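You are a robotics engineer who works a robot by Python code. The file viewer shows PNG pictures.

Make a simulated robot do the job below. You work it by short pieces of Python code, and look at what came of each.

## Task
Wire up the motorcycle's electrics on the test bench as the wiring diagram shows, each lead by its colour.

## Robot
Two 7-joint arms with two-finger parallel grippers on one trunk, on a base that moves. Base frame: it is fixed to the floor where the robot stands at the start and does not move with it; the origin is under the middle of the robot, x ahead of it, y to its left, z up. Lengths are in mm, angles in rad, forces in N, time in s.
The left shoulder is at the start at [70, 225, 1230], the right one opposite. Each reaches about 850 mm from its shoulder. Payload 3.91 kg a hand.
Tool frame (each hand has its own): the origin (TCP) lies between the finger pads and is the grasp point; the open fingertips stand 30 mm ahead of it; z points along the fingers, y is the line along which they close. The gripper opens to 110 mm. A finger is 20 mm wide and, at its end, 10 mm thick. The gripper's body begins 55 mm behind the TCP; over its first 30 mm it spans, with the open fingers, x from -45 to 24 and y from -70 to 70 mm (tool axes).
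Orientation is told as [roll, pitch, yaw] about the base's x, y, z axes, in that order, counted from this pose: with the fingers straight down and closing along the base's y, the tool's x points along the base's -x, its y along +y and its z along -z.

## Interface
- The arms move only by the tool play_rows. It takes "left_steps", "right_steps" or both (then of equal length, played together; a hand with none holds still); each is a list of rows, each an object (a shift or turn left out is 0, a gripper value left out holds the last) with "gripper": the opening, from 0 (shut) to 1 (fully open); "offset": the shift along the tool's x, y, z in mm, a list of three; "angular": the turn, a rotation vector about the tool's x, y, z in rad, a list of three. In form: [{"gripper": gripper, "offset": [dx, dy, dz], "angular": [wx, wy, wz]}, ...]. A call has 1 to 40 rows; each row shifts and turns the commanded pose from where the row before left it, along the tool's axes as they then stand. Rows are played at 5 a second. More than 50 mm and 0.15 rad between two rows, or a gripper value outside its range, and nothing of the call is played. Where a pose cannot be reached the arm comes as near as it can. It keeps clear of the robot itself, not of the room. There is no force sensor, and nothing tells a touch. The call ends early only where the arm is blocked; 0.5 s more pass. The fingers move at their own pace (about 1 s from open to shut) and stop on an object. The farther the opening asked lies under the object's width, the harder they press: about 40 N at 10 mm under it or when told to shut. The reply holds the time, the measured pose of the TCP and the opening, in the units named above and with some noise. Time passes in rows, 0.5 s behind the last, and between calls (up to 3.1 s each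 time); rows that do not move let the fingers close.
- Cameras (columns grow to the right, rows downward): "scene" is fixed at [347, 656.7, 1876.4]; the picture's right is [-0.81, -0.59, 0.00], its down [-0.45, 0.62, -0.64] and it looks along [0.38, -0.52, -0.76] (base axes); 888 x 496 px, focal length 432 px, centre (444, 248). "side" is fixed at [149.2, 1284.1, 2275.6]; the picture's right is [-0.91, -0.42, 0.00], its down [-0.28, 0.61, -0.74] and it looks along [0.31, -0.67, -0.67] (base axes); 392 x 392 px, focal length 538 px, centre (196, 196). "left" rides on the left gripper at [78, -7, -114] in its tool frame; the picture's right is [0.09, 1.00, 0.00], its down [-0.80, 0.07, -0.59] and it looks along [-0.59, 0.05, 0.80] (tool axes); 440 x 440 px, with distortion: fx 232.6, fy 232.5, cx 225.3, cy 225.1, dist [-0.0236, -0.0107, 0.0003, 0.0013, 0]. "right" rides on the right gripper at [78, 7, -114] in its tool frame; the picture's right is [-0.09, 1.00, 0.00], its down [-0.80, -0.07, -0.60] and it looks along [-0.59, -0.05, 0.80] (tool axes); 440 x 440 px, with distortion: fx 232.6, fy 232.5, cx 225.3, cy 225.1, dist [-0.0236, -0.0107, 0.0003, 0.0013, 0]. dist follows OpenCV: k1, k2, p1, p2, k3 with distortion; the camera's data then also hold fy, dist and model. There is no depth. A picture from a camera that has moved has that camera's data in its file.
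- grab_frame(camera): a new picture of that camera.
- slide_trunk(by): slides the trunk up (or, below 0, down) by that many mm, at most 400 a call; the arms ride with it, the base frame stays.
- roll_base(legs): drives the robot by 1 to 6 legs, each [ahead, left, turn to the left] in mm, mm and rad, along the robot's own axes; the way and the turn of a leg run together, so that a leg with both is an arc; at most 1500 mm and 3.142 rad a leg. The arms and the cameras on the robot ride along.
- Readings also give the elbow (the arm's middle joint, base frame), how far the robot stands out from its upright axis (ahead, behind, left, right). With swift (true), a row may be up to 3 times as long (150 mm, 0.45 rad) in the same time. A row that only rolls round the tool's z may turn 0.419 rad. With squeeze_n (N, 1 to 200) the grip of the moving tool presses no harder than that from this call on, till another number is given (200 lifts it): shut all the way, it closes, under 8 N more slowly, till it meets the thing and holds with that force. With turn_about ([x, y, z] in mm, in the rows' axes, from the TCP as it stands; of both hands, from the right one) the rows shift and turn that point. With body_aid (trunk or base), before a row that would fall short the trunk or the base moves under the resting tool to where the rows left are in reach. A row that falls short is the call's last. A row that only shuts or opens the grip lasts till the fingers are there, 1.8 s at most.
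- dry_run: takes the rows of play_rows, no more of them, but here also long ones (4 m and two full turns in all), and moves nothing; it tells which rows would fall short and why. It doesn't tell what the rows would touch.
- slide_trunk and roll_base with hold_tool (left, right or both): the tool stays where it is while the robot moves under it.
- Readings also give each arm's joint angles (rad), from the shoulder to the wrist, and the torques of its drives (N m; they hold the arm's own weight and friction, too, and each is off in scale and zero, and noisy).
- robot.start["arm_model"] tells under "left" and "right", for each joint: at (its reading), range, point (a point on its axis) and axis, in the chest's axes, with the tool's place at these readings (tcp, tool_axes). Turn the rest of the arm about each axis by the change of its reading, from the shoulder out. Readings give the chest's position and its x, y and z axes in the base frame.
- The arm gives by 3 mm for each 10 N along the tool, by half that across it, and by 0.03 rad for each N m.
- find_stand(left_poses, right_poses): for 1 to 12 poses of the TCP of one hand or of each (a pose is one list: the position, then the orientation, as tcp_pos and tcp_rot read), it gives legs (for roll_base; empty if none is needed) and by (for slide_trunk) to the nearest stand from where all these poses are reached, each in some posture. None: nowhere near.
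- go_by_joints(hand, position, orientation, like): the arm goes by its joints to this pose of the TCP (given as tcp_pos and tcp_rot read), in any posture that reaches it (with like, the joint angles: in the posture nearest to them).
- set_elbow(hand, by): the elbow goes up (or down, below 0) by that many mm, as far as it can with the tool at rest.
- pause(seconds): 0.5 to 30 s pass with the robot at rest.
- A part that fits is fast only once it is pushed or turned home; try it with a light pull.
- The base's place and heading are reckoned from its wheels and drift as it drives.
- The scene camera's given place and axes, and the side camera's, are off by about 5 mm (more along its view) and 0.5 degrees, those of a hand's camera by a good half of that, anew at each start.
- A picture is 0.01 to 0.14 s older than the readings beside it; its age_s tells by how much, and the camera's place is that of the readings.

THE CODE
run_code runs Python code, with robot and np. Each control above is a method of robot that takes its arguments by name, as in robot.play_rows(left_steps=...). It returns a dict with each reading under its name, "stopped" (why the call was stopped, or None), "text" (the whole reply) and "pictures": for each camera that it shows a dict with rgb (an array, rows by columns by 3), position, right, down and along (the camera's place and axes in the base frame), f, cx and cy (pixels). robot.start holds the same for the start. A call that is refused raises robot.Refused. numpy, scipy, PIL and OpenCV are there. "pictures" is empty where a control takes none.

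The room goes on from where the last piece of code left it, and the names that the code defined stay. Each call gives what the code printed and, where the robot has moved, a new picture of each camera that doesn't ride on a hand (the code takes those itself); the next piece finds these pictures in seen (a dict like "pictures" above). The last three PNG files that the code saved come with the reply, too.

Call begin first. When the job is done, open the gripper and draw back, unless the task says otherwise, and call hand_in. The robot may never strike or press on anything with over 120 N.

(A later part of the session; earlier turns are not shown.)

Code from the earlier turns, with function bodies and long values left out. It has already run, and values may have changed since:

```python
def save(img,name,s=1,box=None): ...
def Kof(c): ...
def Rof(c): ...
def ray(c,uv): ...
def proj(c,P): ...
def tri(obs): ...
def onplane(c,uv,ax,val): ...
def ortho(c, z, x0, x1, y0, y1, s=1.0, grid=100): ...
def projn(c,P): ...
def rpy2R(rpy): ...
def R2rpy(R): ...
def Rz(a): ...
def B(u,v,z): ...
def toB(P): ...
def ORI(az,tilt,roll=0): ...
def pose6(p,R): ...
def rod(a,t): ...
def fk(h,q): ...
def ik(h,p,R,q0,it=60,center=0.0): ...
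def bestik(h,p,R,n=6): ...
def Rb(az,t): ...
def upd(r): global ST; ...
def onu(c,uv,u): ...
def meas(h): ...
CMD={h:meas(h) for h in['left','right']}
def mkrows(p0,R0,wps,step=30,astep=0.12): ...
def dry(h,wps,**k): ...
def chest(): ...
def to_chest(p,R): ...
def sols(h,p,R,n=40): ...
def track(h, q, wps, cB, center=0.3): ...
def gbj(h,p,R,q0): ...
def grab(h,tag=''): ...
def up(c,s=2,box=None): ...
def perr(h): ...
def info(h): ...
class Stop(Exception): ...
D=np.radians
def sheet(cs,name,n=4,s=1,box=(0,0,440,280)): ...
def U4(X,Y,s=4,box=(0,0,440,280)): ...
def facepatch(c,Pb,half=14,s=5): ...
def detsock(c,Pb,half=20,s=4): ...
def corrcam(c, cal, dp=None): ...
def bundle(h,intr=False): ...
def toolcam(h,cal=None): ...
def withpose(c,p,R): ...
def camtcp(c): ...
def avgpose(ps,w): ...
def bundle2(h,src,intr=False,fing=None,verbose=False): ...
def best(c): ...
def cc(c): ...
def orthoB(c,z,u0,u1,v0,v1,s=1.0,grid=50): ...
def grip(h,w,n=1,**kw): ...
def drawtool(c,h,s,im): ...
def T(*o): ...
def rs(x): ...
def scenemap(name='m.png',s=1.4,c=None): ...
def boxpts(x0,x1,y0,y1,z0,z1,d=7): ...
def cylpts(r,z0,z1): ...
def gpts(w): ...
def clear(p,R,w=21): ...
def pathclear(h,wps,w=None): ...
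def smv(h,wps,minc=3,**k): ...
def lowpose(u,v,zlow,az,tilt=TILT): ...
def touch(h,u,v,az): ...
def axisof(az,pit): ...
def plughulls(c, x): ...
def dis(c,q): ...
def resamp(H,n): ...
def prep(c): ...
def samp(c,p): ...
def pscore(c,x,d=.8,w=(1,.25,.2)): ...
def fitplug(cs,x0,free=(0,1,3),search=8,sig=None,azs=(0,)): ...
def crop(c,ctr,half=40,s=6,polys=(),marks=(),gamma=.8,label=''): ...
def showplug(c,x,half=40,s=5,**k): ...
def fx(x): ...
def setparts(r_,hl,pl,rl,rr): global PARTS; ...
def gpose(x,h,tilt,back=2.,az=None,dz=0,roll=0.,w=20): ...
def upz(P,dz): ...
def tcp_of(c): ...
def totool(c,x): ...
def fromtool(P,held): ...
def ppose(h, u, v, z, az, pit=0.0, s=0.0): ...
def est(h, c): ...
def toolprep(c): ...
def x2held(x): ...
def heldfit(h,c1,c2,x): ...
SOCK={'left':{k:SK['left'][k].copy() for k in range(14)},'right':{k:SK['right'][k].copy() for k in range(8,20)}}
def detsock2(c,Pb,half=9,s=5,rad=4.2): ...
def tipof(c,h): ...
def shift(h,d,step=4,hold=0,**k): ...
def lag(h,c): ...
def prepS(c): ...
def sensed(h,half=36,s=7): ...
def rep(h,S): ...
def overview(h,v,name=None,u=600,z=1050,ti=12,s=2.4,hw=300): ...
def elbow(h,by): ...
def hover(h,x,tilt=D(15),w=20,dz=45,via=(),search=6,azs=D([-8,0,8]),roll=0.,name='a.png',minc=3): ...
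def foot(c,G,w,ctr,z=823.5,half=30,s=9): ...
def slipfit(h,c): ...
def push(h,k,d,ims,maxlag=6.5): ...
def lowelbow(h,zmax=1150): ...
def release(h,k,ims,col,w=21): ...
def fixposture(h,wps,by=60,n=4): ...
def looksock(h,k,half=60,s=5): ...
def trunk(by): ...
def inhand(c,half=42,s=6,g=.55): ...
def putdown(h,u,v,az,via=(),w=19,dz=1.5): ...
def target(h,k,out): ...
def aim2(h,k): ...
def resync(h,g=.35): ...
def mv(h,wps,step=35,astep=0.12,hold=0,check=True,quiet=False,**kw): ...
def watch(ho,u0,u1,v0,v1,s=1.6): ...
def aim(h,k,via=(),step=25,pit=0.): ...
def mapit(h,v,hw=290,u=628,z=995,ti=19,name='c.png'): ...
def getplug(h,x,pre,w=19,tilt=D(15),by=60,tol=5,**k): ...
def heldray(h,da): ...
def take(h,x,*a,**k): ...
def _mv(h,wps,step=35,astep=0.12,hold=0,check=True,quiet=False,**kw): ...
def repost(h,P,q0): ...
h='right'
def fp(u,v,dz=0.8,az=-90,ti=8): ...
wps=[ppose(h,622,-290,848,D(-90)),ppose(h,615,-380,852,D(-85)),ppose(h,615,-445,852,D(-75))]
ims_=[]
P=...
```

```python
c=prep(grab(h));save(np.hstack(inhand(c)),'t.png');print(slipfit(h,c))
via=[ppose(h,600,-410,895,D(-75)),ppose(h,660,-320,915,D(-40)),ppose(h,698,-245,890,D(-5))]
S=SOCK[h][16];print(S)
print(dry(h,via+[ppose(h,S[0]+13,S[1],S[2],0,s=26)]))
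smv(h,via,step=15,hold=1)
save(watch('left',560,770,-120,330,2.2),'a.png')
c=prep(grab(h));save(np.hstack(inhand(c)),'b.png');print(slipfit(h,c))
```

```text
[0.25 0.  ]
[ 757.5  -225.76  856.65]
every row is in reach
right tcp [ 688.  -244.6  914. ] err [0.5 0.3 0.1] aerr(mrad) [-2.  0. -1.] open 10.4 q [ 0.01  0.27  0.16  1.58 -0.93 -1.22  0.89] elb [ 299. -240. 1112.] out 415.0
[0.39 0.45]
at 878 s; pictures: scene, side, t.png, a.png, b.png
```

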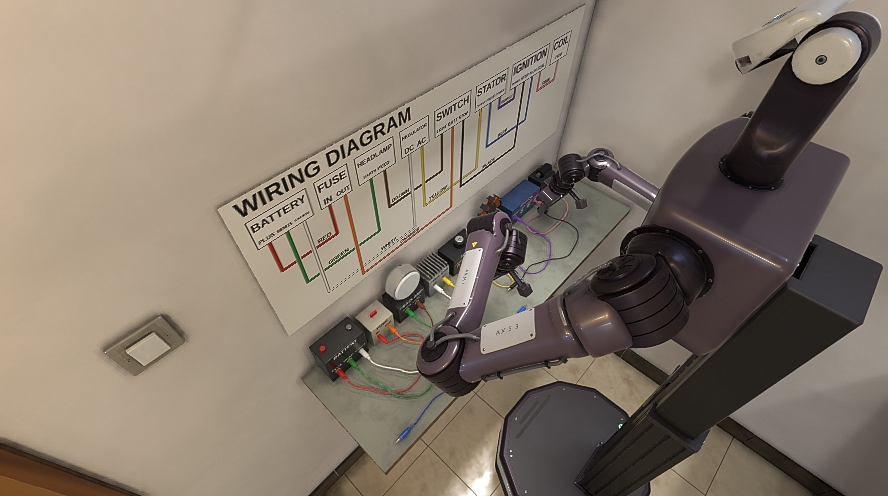

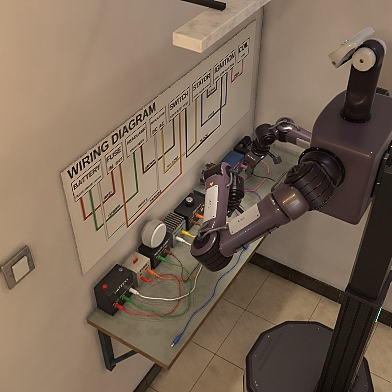

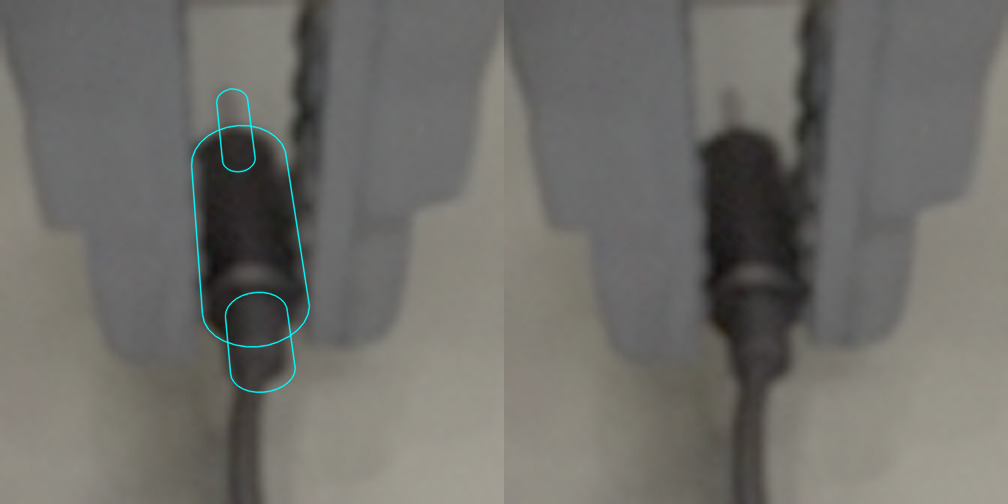

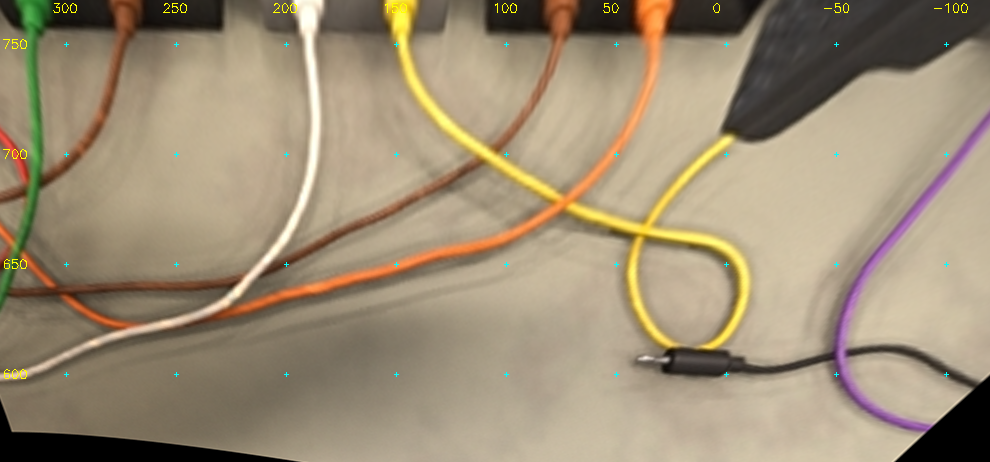

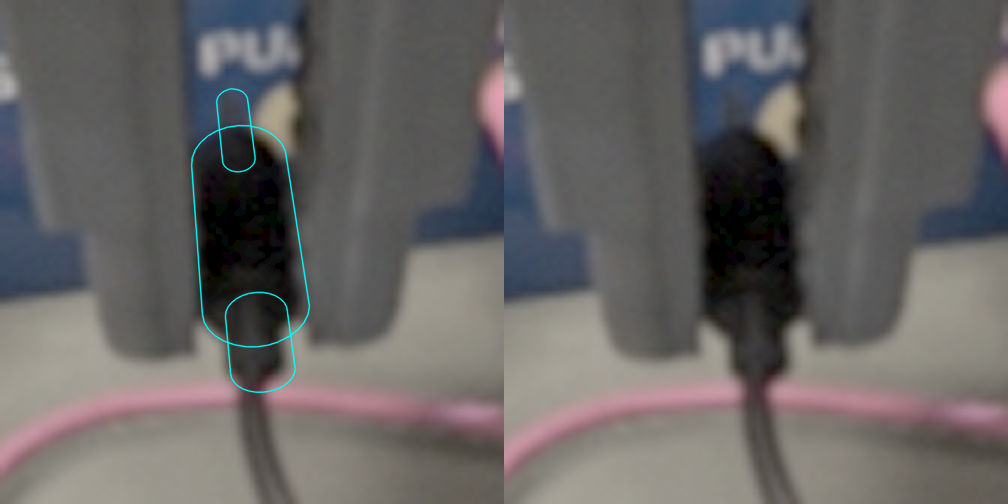

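```python
d,ims=aim(h,16,[],step=15)
save(np.hstack(ims),'b.png')
```

```text
seat clearance (5.5, 'ign')
right tcp [ 708.8 -226.8  879.4] err [-0.2 -0.1 -1.1] aerr(mrad) [ 0.  6. -3.] open 10.4 q [ 0.08  0.33 -0.    1.43 -0.79 -1.11  0.79] elb [ 322. -252. 1120.] out 400.0
tip [ 745.64 -225.91  855.76] {16: ([-0.5, 0.3], 0.99)}
slip [0.41 0.69]
tip [ 751.12 -225.89  857.06] {16: ([-0.9, 0.1], 0.98)}
rest [ 6.37 -0.76 -0.34]
at 880 s; pictures: scene, side, b.png
```

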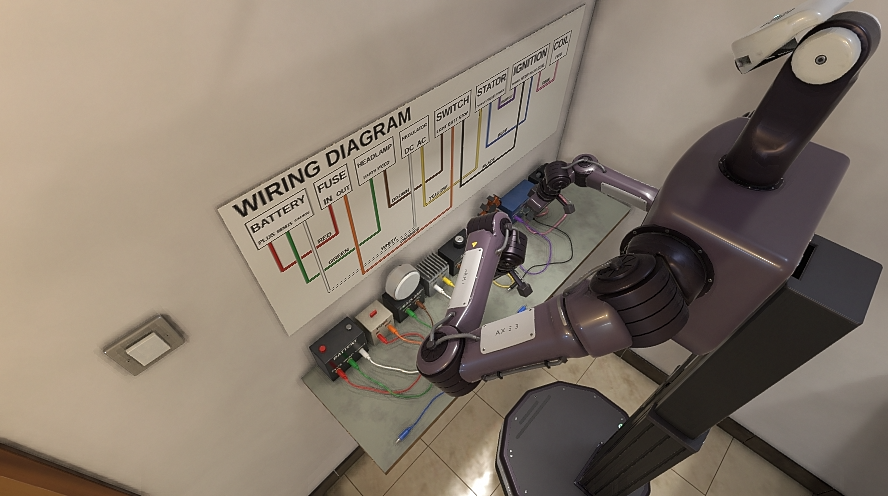

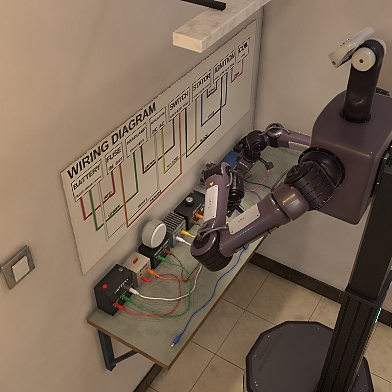

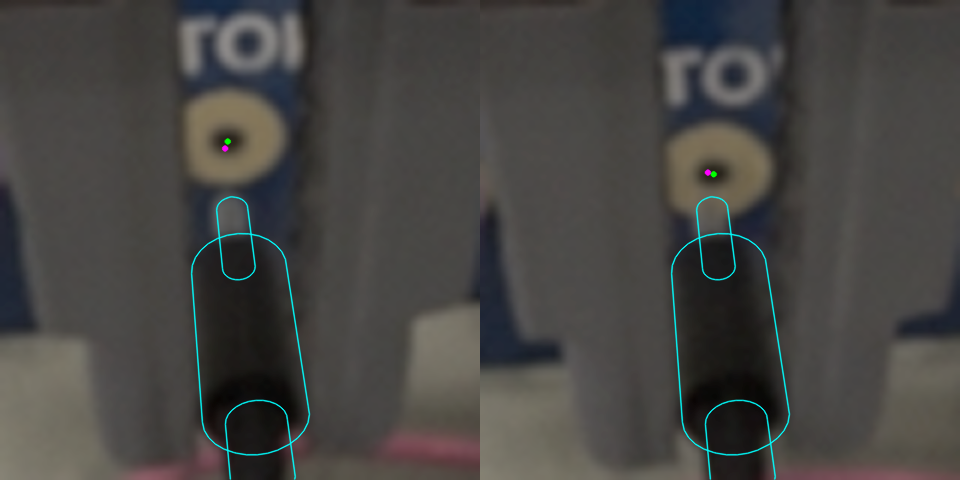

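```python
ims=push(h,16,d,ims)
release(h,16,ims,'black')
mapit(h,-170,hw=290,u=612)
```

```text
depth/lag 1.4/-0.8,-0.5,0.0 4.0/-1.0,-0.1,1.2 6.7/-1.6,-0.1,0.9 9.1/-2.5,-0.1,0.4 8.8/-5.4,-0.2,-0.2 11.9/-4.5,0.4,0.4 12.1/-6.4,-0.2,-0.2 12.1/-8.3,-0.1,-0.1 | tip [12.44 -1.24 -0.37] slip [-0.3   0.33]
seated offset [ 0.11 -0.5 ] 0.31
right tcp [ 612.9 -168.7  995.7] err [0.9 1.3 0.7] aerr(mrad) [-2. -1. -4.] open 21.5 q [-0.2  -0.1   0.31  2.08 -1.21 -1.49  0.89] elb [ 239. -132. 1104.] out 345.0
at 891 s; pictures: scene, side, b.png, c.png
```

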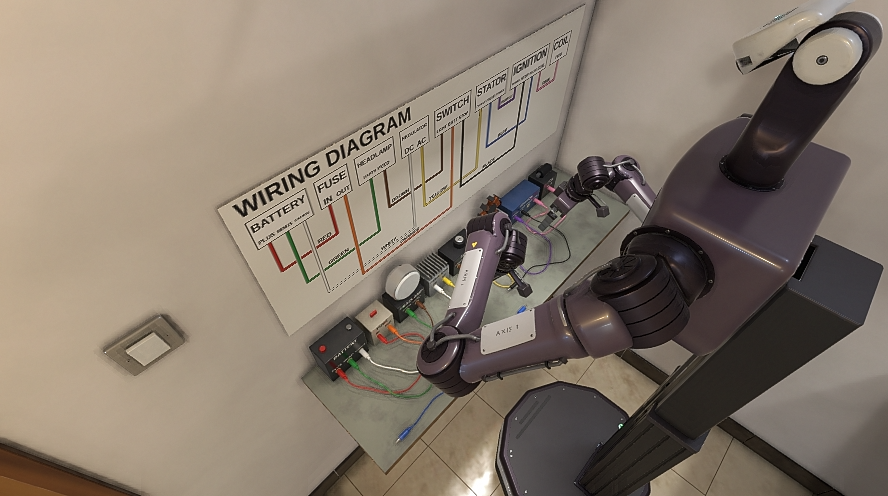

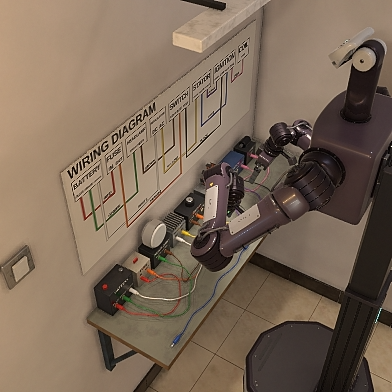

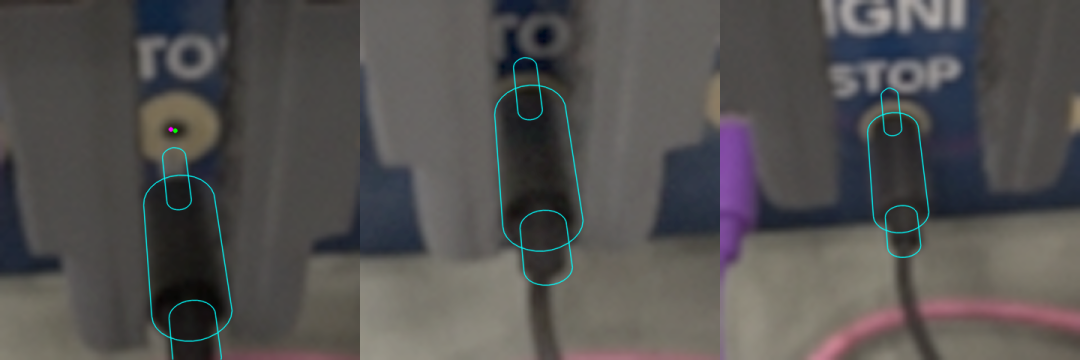

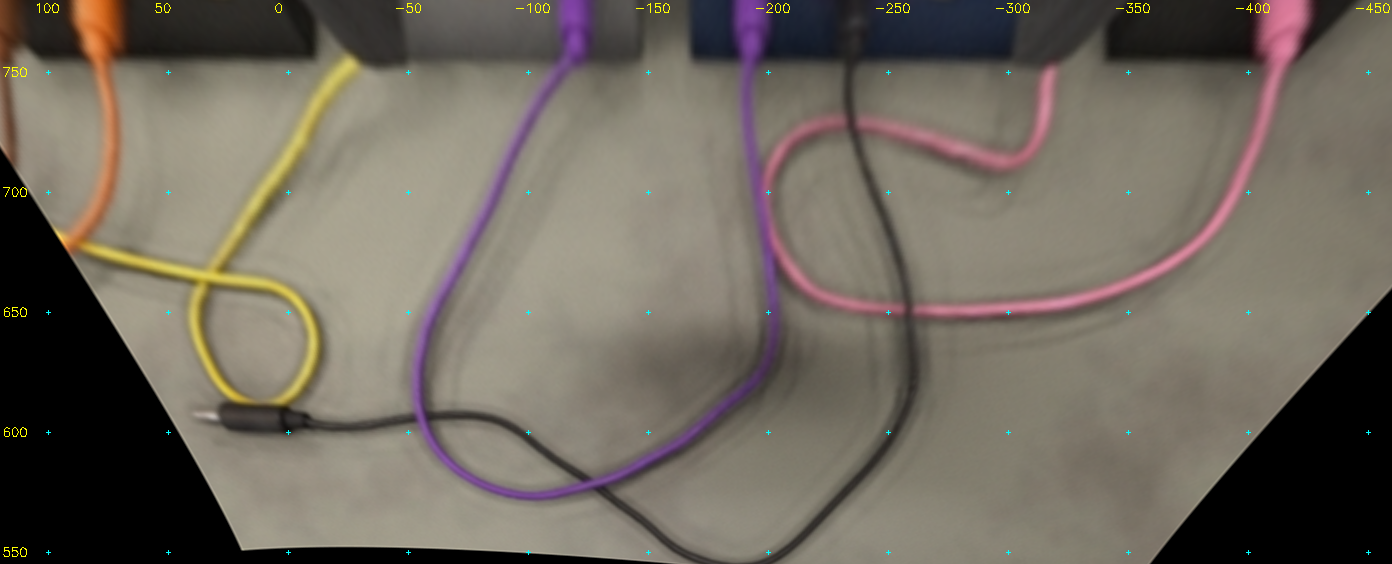

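```python
P=(B(600,380,1000),ORI(D(-20),D(19)))
print(dry('left',[P]));smv('left',P)
h='right';grip(h,17)
repost(h,(B(610,-70,990),ORI(D(70),D(15))),np.array([0.7,0.55,-1.15,1.6,-1.15,-0.55,0.6]))
x1=getplug(h,(606,12,88),None,w=17,tol=8)
```

```text
every row is in reach
left tcp [601.7 381.5 999.7] err [ 1.7  1.5 -0.3] aerr(mrad) [ 1. -4. -1.] open 110.0 q [ 0.6   1.45 -1.14  2.1  -0.79 -0.39  1.64] elb [ 318.  588. 1362.] out 343.0
plan [ 0.64  0.81 -0.97  1.89 -1.34 -0.5   1.09] 0.0 0.13 (76.9, 'rotor') zmin 990 vmin -365
None right tcp [608.7 -71.7 989.8] err [-0.9 -1.1 -0.1] aerr(mrad) [ 0. -3. -5.] open 17.5 q [ 0.64  0.83 -0.98  1.92 -1.32 -0.5   1.1 ] elb [ 411. -372. 1235.] out 514.0
clear at grasp (94.4, 'stat')
right tcp [606.3   4.6 895.9] err [0.5 1.1 0.8] aerr(mrad) [-4.  6.  1.] open 17.5 q [ 0.68  0.57 -1.22  1.57 -1.11 -0.52  0.68] elb [ 447. -305. 1201.] out 447.0
[605.8 11.5 827.5 az 87.6 pit 0.0] 0.46
at 901 s; pictures: scene, side, a.png
```

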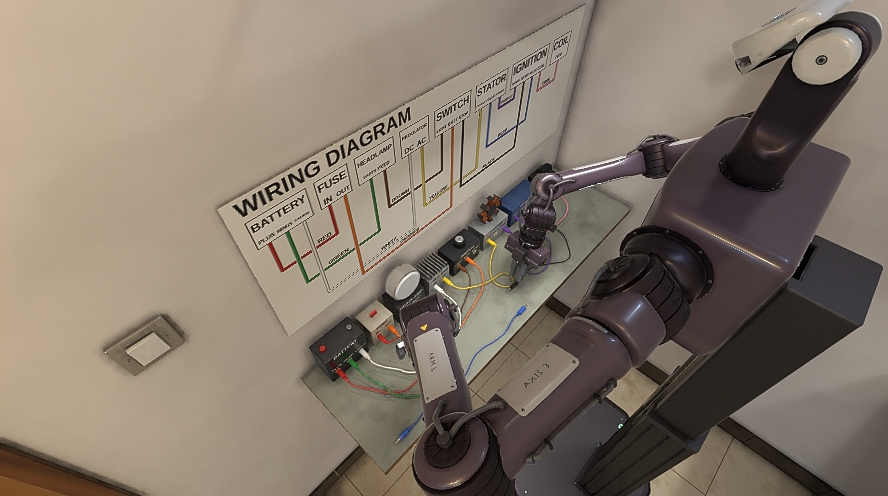

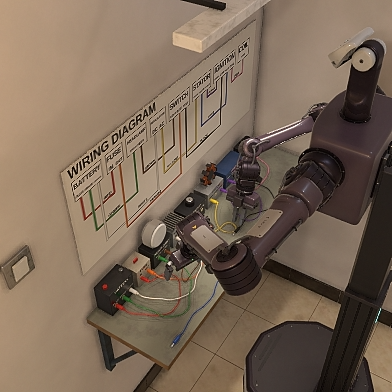

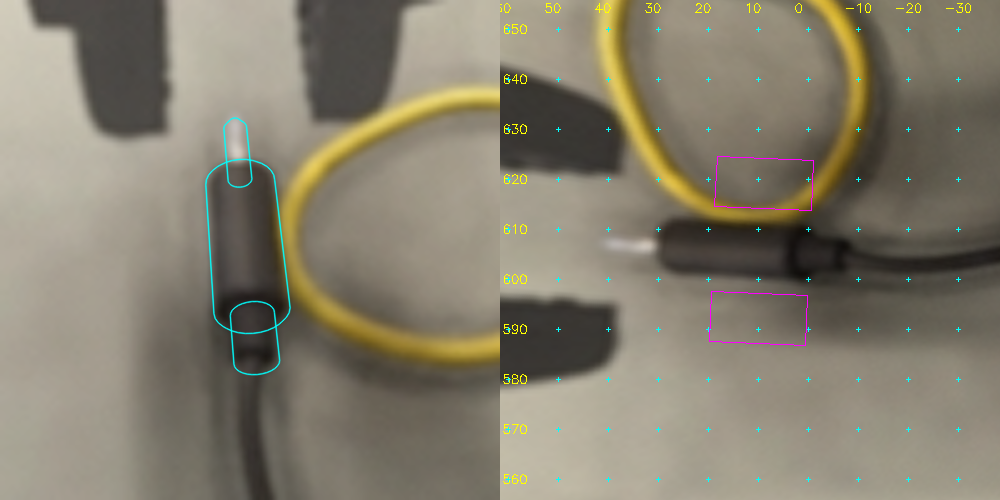

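```python
def nudge_only(h,x,n,w=17,dz=6.2,tilt=D(6),back=0.):
    lf=np.array([-np.sin(x[3]),np.cos(x[3]),0])
    G=gpose(x,h,tilt,back,w=w)
    smv(h,upz(G,25),step=15,hold=1,quiet=True,check=False)
    c=prep(grab(h));ez=(est(h,c)[0]-CMD[h][0])[2]
    smv(h,[upz(G,14),upz(G,dz-.8*ez)],step=6,quiet=True,check=False)
    m=np.sign(n)*(abs(n)+w/2-5.5)
    shift(h,m*lf,step=3);shift(h,-np.sign(n)*2*lf);shift(h,[0,0,22],step=8)
    x=np.array(x);x[:3]+=n*lf;return x
xn=nudge_only(h,x1,24)
x1=hover(h,xn,w=17,azs=D([-16,-8,0,8,16]))
```

```text
clear at grasp (118.7, 'sw')
right tcp [581.6   4.2 895.2] err [0.1 0.2 0.1] aerr(mrad) [ 2. -2.  3.] open 17.5 q [ 0.61  0.61 -1.21  1.66 -1.09 -0.57  0.69] elb [ 429. -316. 1197.] out 456.0
[580.2 17.2 827.5 az 98.3 pit 0.0] 0.45
at 908 s; pictures: scene, side, a.png
```

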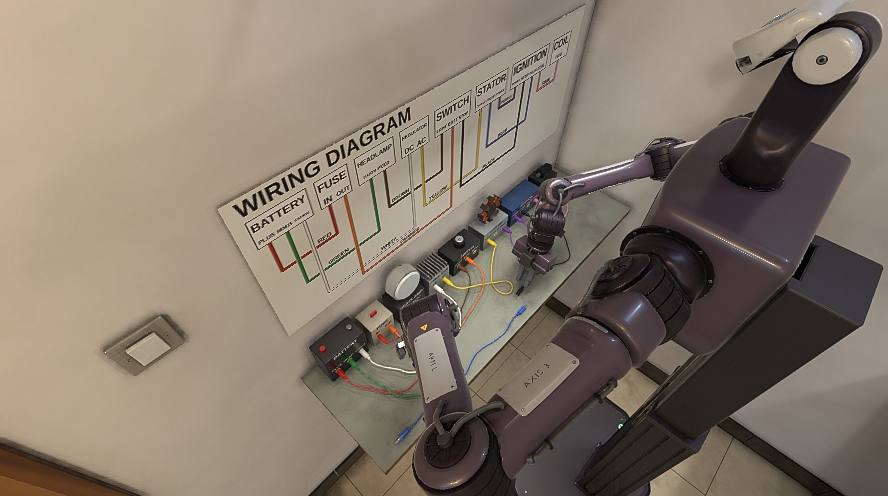

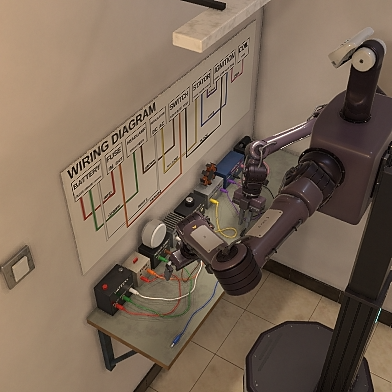

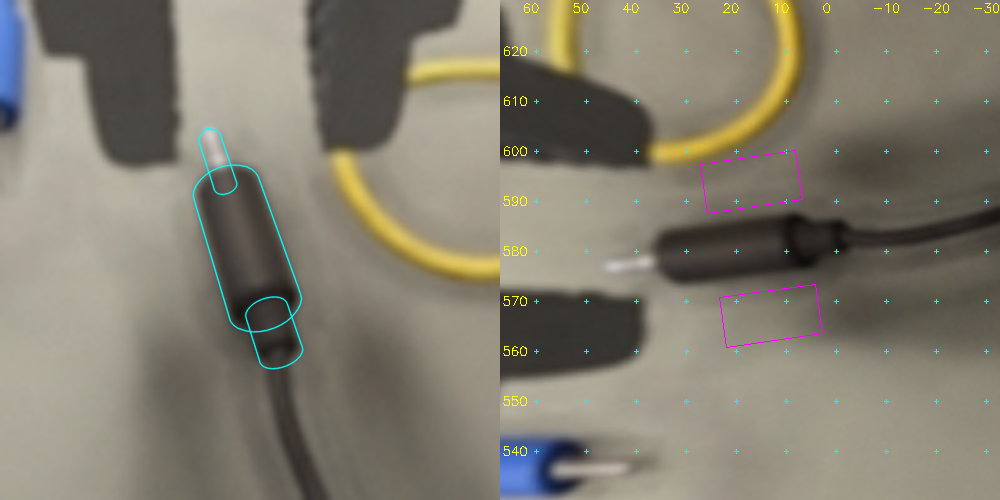

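```python
take(h,x1,w=16,side=0.8)
via=[ppose(h,600,25,880,D(80)),ppose(h,655,15,900,D(40)),ppose(h,697,12,885,D(5))]
S=SOCK[h][11];print(S)
print(dry(h,via+[ppose(h,S[0]+13,S[1],S[2],0,s=26)]),clear(*ppose(h,S[0]+13,S[1],S[2],0,s=26),11))
```

```text
down [579.6 17.2 827.5 az 97.2 pit 0.0] ez 0.6 low 820.6 press 2.5
opening 10.5
held [-3.82  1.66 26.18] [-96.55  -0.03  26.03] moved [-0.63  0.46] 0.3 z 827.0
held [-3.59  1.4  25.8 ]
[757.94  13.81 856.78]
every row is in reach (5.8, 'sw')
at 913 s; pictures: scene, side, t.png
```

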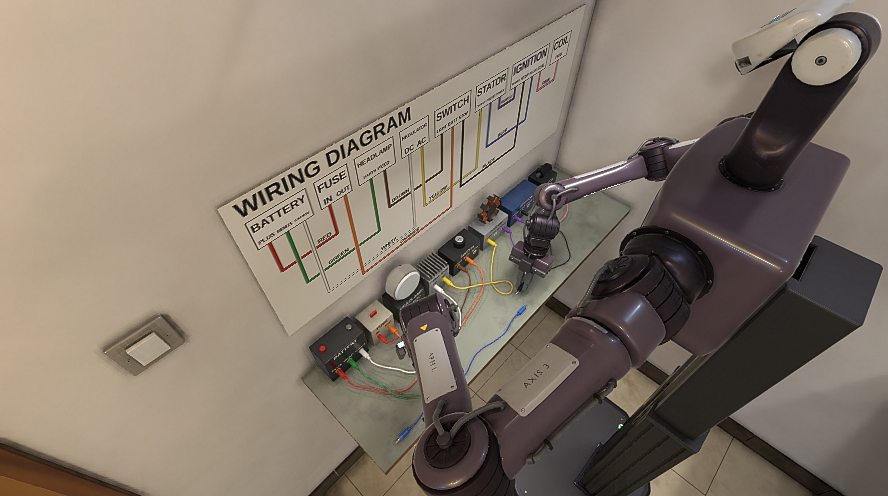

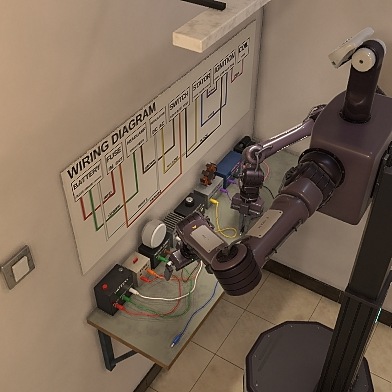

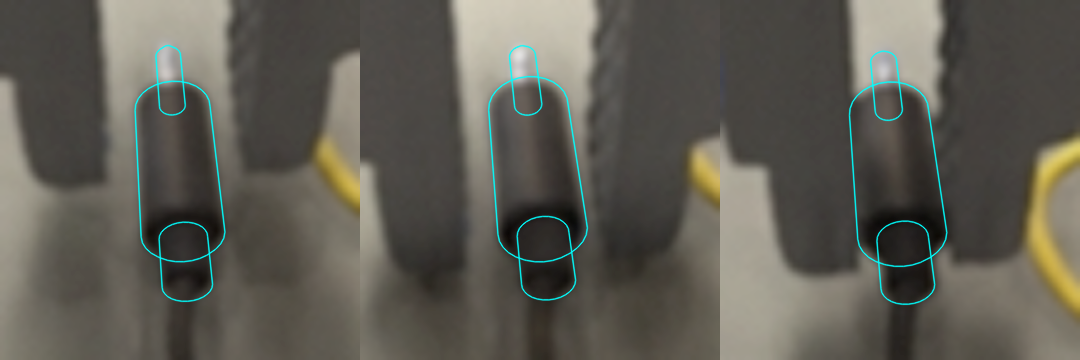

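```python
d,ims=aim(h,11,via,step=15)
save(np.hstack(ims),'b.png')
```

```text
seat clearance (5.8, 'sw')
right tcp [708.8  14.  880.5] err [-1.   1.6 -0.3] aerr(mrad) [-5.  1.  1.] open 10.5 q [ 0.58  0.3  -0.99  1.28 -0.9  -1.01  1.77] elb [ 445. -233. 1163.] out 378.0
tip [745.5   14.52 856.79] {11: ([-1.0, 0.6], 0.99)}
slip [-0.12 -0.24]
tip [752.59  12.67 857.23] {11: ([-1.2, 0.6], 0.98)}
rest [ 5.35 -0.05  0.19]
at 920 s; pictures: scene, side, b.png
```

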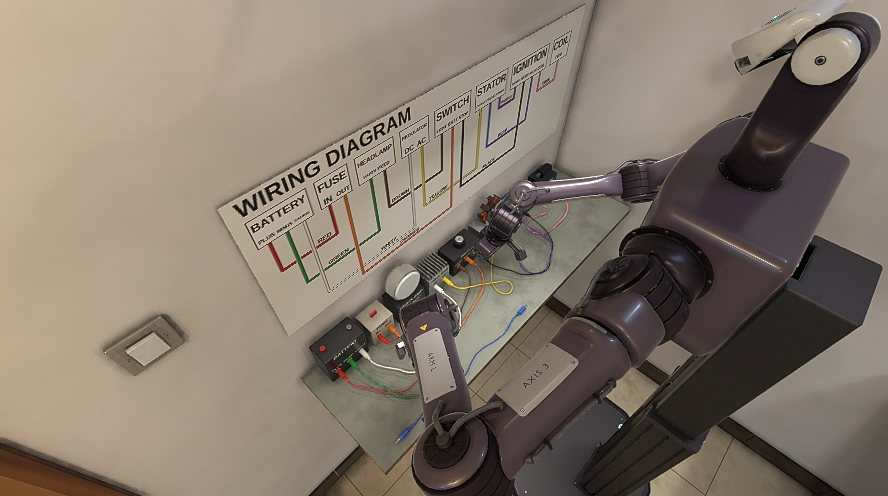

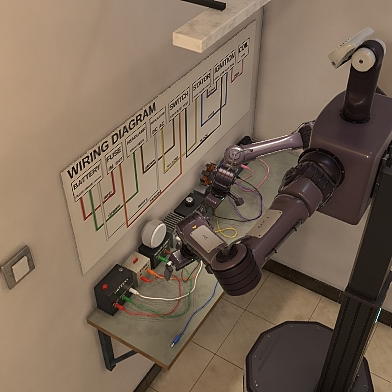

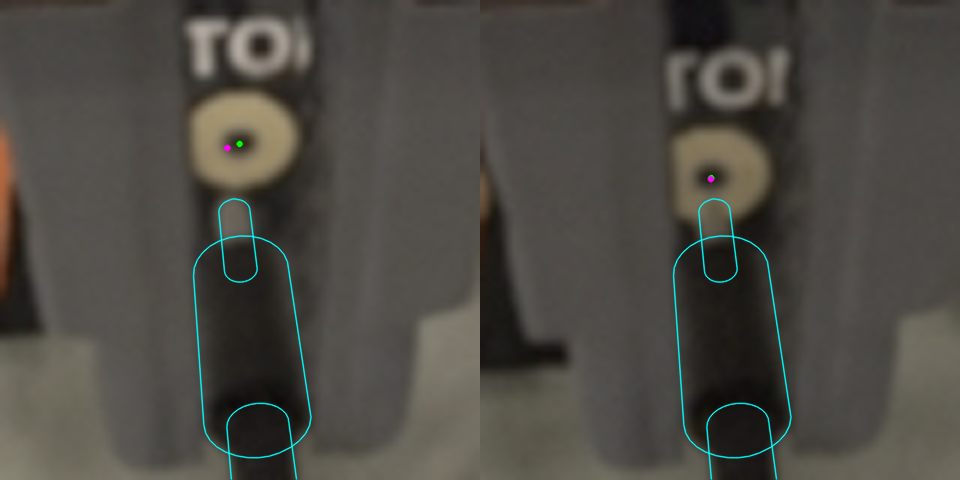

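```python
ims=push(h,11,d,ims)
release(h,11,ims,'black')
mapit(h,-120,hw=290,u=600)
```

```text
depth/lag 1.2/-0.7,-0.8,-0.5 3.0/-1.6,0.3,0.9 5.9/-1.7,-0.1,1.2 7.8/-3.3,0.7,0.3 9.8/-4.3,-0.2,1.0 13.0/-3.4,0.1,1.3 13.8/-4.3,0.8,0.4 13.3/-6.8,1.1,1.2 | tip [14.08 -0.05  0.58] slip [-0.74 -0.11]
seated offset [ 1.36 -0.05] 0.28
guard [ 339. -356. 1185.] 501.0
right tcp [ 598.7 -118.7  994.4] err [-1.3  1.3 -0.6] aerr(mrad) [7. 3. 4.] open 21.5 q [ 0.22  0.75 -0.56  2.08 -1.46 -1.02  2.2 ] elb [ 339. -356. 1185.] out 501.0
at 932 s; pictures: scene, side, b.png, c.png
```

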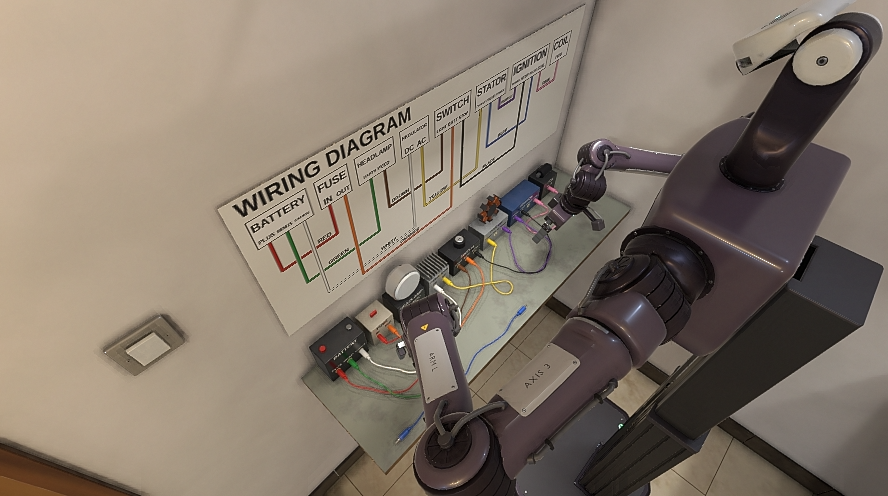

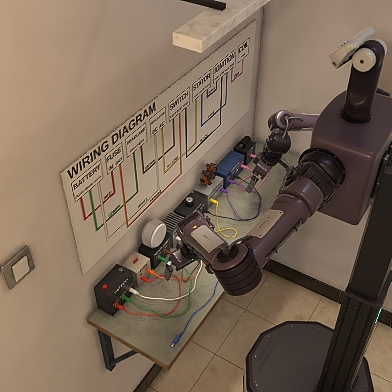

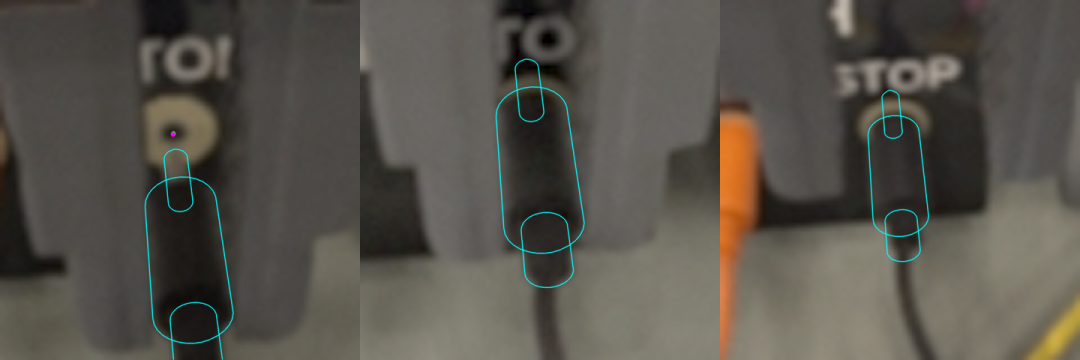

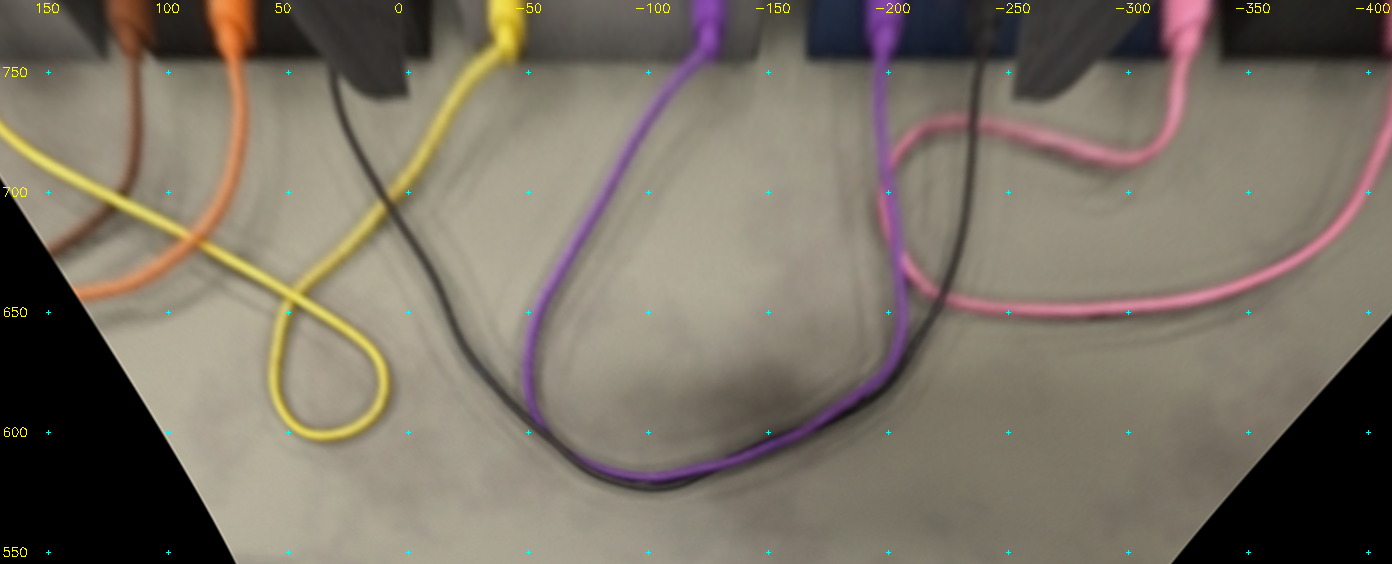

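```python
h='right'
repost(h,(B(600,-300,990),ORI(D(-55),D(15))),np.array([-0.1,0.3,-0.2,1.85,-0.3,-1.6,2.0]))
for u,v,az in [(550,0,-90),(550,-20,-90),(550,0,-70),(555,20,-60),(555,20,-45)]:
    G=gpose(np.array([u,v,0,D(az),0]),'right',D(15));print(u,v,az,dry('right',[upz(G,90),G])[:150])
h='left';grip(h,19)
G=gpose(np.array([538,68,0,D(-90),0]),h,D(15))
for u,v,az in [(550,0,-90),(550,-20,-90),(550,0,-70),(555,20,-60)]:
    G2=gpose(np.array([u,v,0,D(az),0]),'left',D(15));print(u,v,az,dry('left',[(B(570,180,970),ORI(D(-75),D(15))),upz(G,90),G,upz(G,30),upz(G2,30),G2])[:200])
```

```text
plan [-0.18  0.03  0.42  2.   -0.67 -1.64  1.22] 0.0 0.37 (54.5, 'rotor') zmin 990 vmin -357
None right tcp [ 599.4 -300.6  990.1] err [-0.4 -0.4  0.1] aerr(mrad) [-1. -2. -1.] open 110.1 q [-0.2   0.03  0.41  2.01 -0.61 -1.63  1.17] elb [ 235. -172. 1105.] out 417.0
550 0 -90 every row is in reach
550 -20 -90 every row is in reach
550 0 -70 every row is in reach
555 20 -60 every row is in reach
555 20 -45 every row is in reach
550 0 -90 every row is in reach
550 -20 -90 every row is in reach
550 0 -70 every row is in reach
555 20 -60 every row is in reach
at 936 s; pictures: scene, side
```

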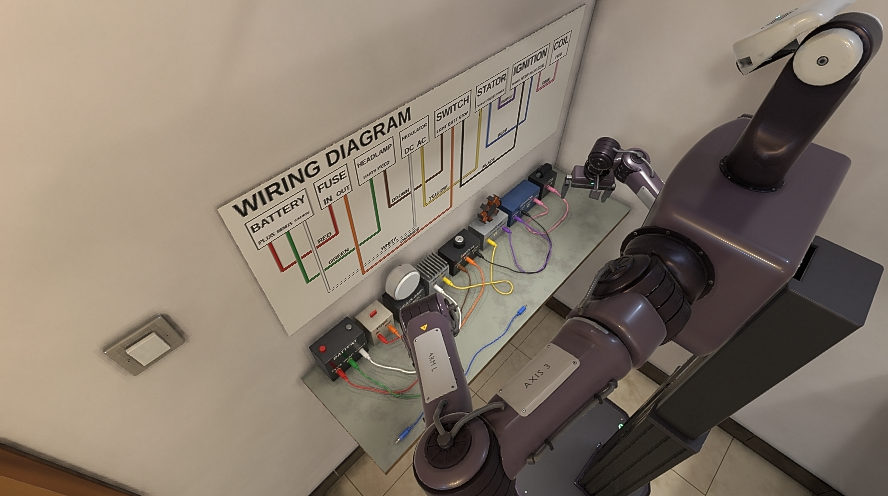

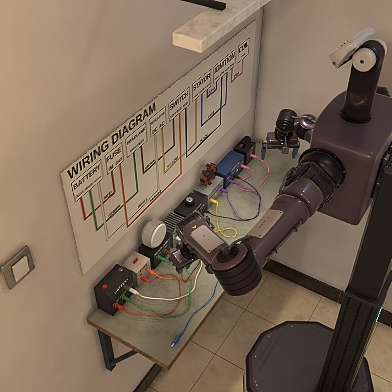

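```python
G=gpose(np.array([538,68,0,D(-90),0]),'right',D(15))
print(dry('right',[(B(560,-80,950),ORI(D(-70),D(15))),upz(G,90),upz(G,-3)]))
```

```text
every row is in reach
at 936 s; pictures: scene, side
```

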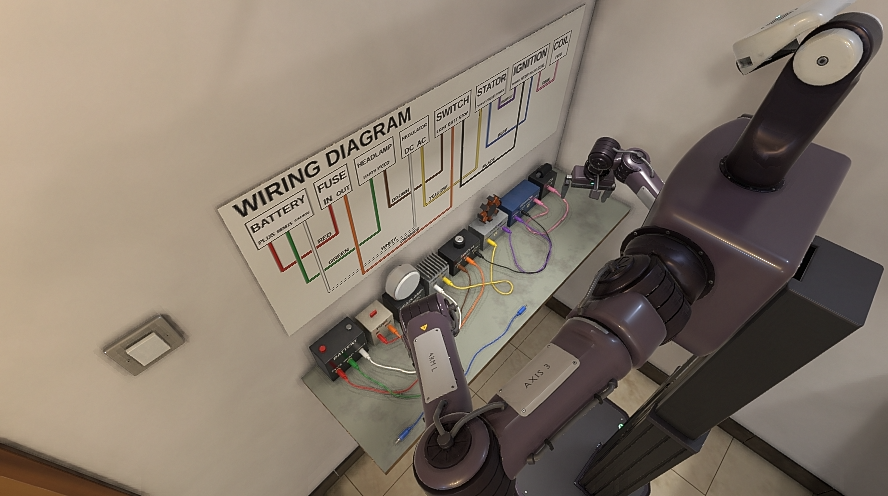

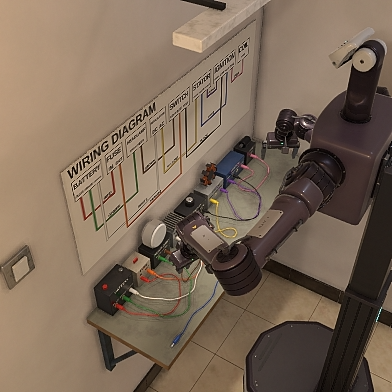

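```python
grip('left',110)
h='right'
x1=getplug(h,(537,68,-90),(560,-80,950,-70),w=19,tol=8)
```

```text
clear at grasp (163.0, 'sw')
right tcp [536.1  76.7 895.4] err [-0.9  0.3  0.3] aerr(mrad) [-3.  5.  4.] open 18.6 q [ 0.11  0.08 -0.93  1.56 -0.12 -1.77  2.6 ] elb [ 320. -166. 1104.] out 301.0
[539.6 66.8 827.5 az -90.9 pit 0.0] 0.54
at 943 s; pictures: scene, side, a.png
```

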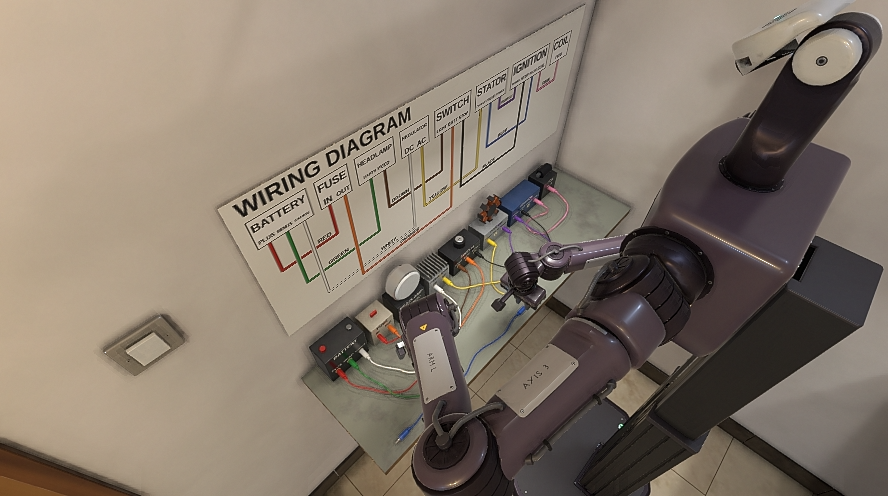

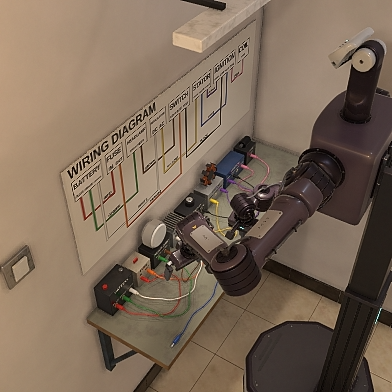

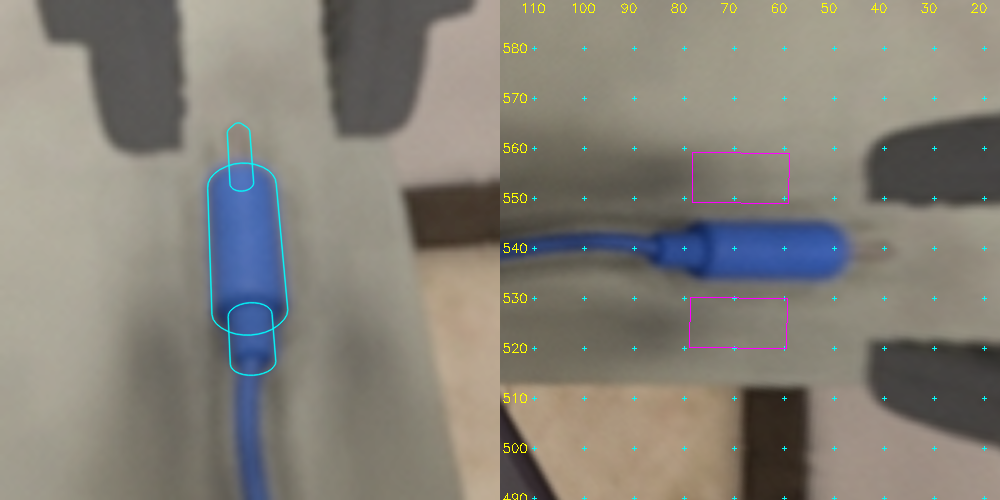

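```python
take(h,x1,w=19)
wps=[ppose(h,560,10,865,D(-85)),ppose(h,560,-100,868,D(-88)),ppose(h,560,-250,868,D(-88)),ppose(h,565,-385,868,D(-80))]
print(dry(h,wps))
smv(h,wps[:2],step=15,hold=1)
```

```text
down [539.5 67.2 827.5 az -90.0 pit 0.0] ez -0.5 low 819.6 press 0.8
opening 10.1
held [-4.59  1.19 26.35] [-96.59   0.    25.89] moved [ 0.09 -0.6 ] 0.52 z 826.7
held [-4.34  1.17 25.93]
every row is in reach
right tcp [558.3 -88.8 891.5] err [-0.1  0.4 -0.4] aerr(mrad) [ 4.  2. -3.] open 10.1 q [-0.13  0.31 -0.52  1.8  -0.24 -1.66  2.32] elb [ 255. -240. 1111.] out 378.0
at 951 s; pictures: scene, side, t.png
```

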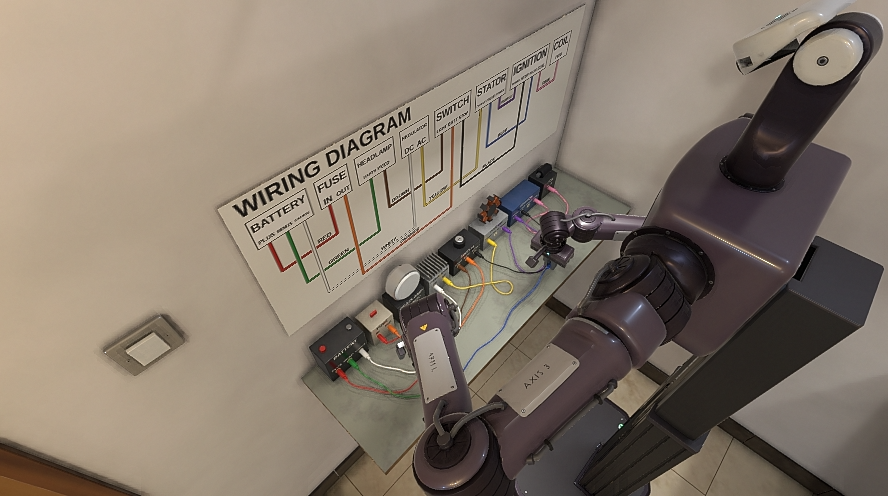

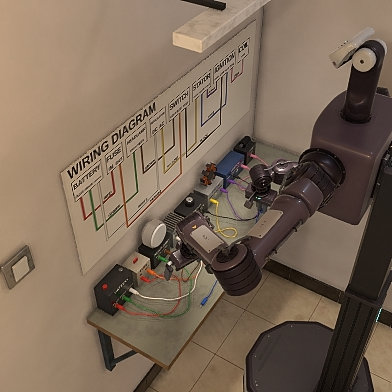

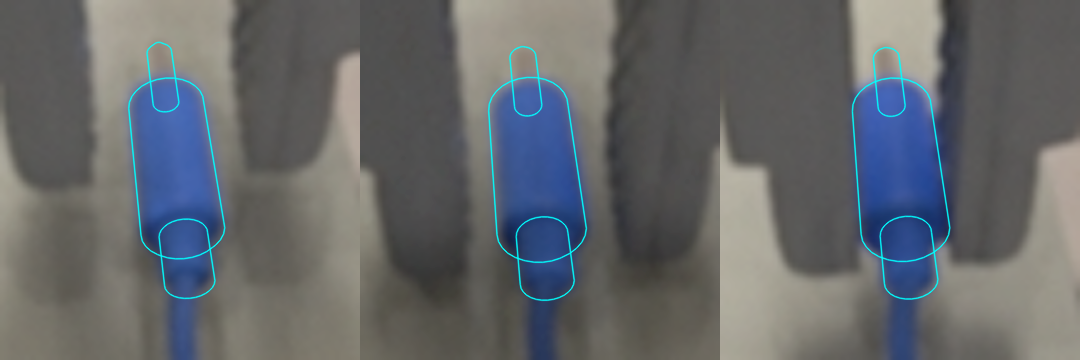

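```python
smv(h,[ppose(h,565,-250,868,D(-88)),ppose(h,575,-380,868,D(-80))],step=15,hold=1)
```

```text
right tcp [ 572.4 -370.1  892.3] err [ 0.5 -0.7  0.4] aerr(mrad) [4. 2. 2.] open 10.1 q [-0.25  0.27  0.37  1.69 -0.62 -1.38  1.72] elb [ 222. -244. 1119.] out 466.0
at 957 s; pictures: scene, side
```

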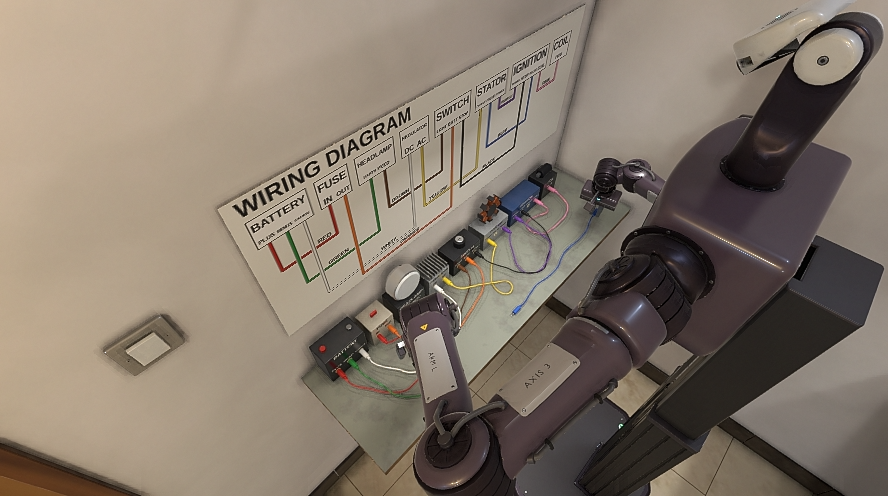

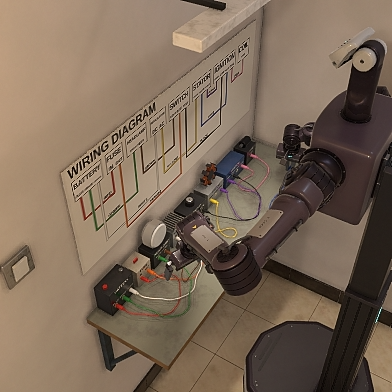

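```python
scenemap('m.png')
```

```text
at 957 s; pictures: m.png
```

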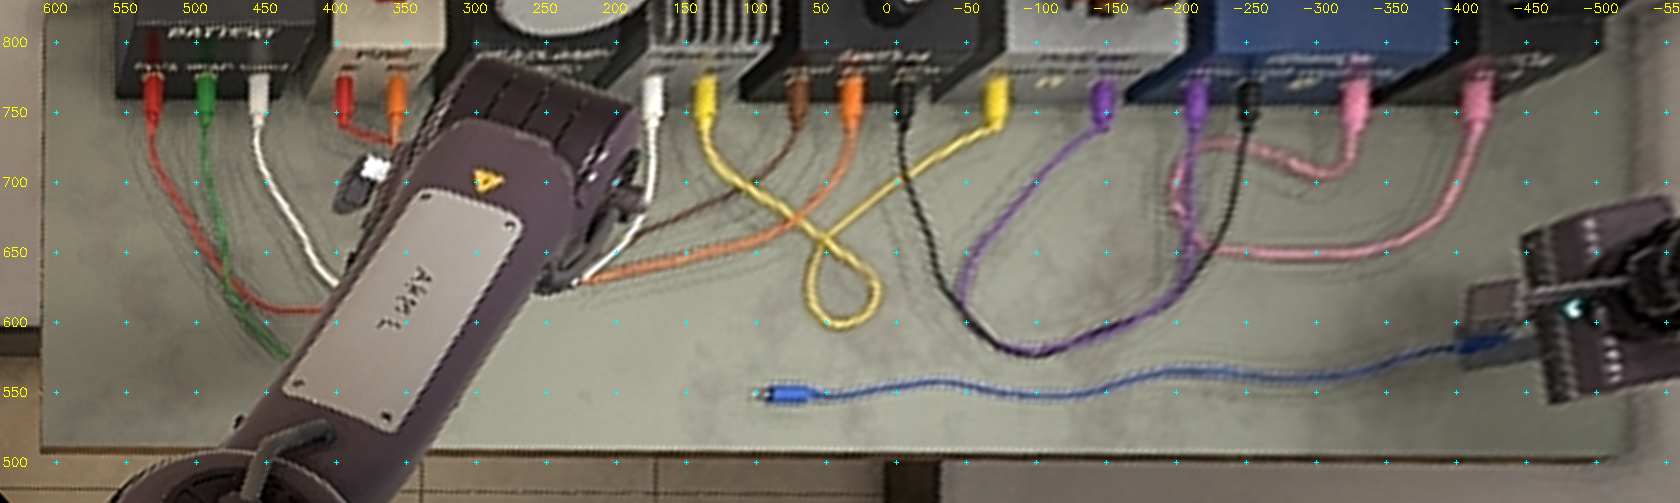

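```python
via=[ppose(h,615,-355,900,D(-65)),ppose(h,665,-305,905,D(-35)),ppose(h,698,-270,885,D(-5))]
S=SOCK[h][17];print(S)
print(dry(h,via+[ppose(h,S[0]+13,S[1],S[2],0,s=26)]))
d,ims=aim(h,17,via,step=15)
save(np.hstack(ims),'b.png')
```

```text
[ 757.43 -263.06  856.63]
every row is in reach
seat clearance (6.0, 'ign')
right tcp [ 708.6 -262.7  878.3] err [ 0.1  1.5 -2.3] aerr(mrad) [-3. -1. -3.] open 10.1 q [ 0.12  0.45 -0.04  1.37 -0.89 -1.    0.92] elb [ 326. -288. 1137.] out 441.0
tip [ 745.58 -262.15  855.79] {17: ([-0.3, 0.3], 0.99)}
slip [0.47 0.03]
tip [ 751.34 -263.52  857.09] {17: ([-0.6, 0.3], 0.99)}
rest [ 6.09 -0.18 -0.11]
at 965 s; pictures: scene, side, b.png
```

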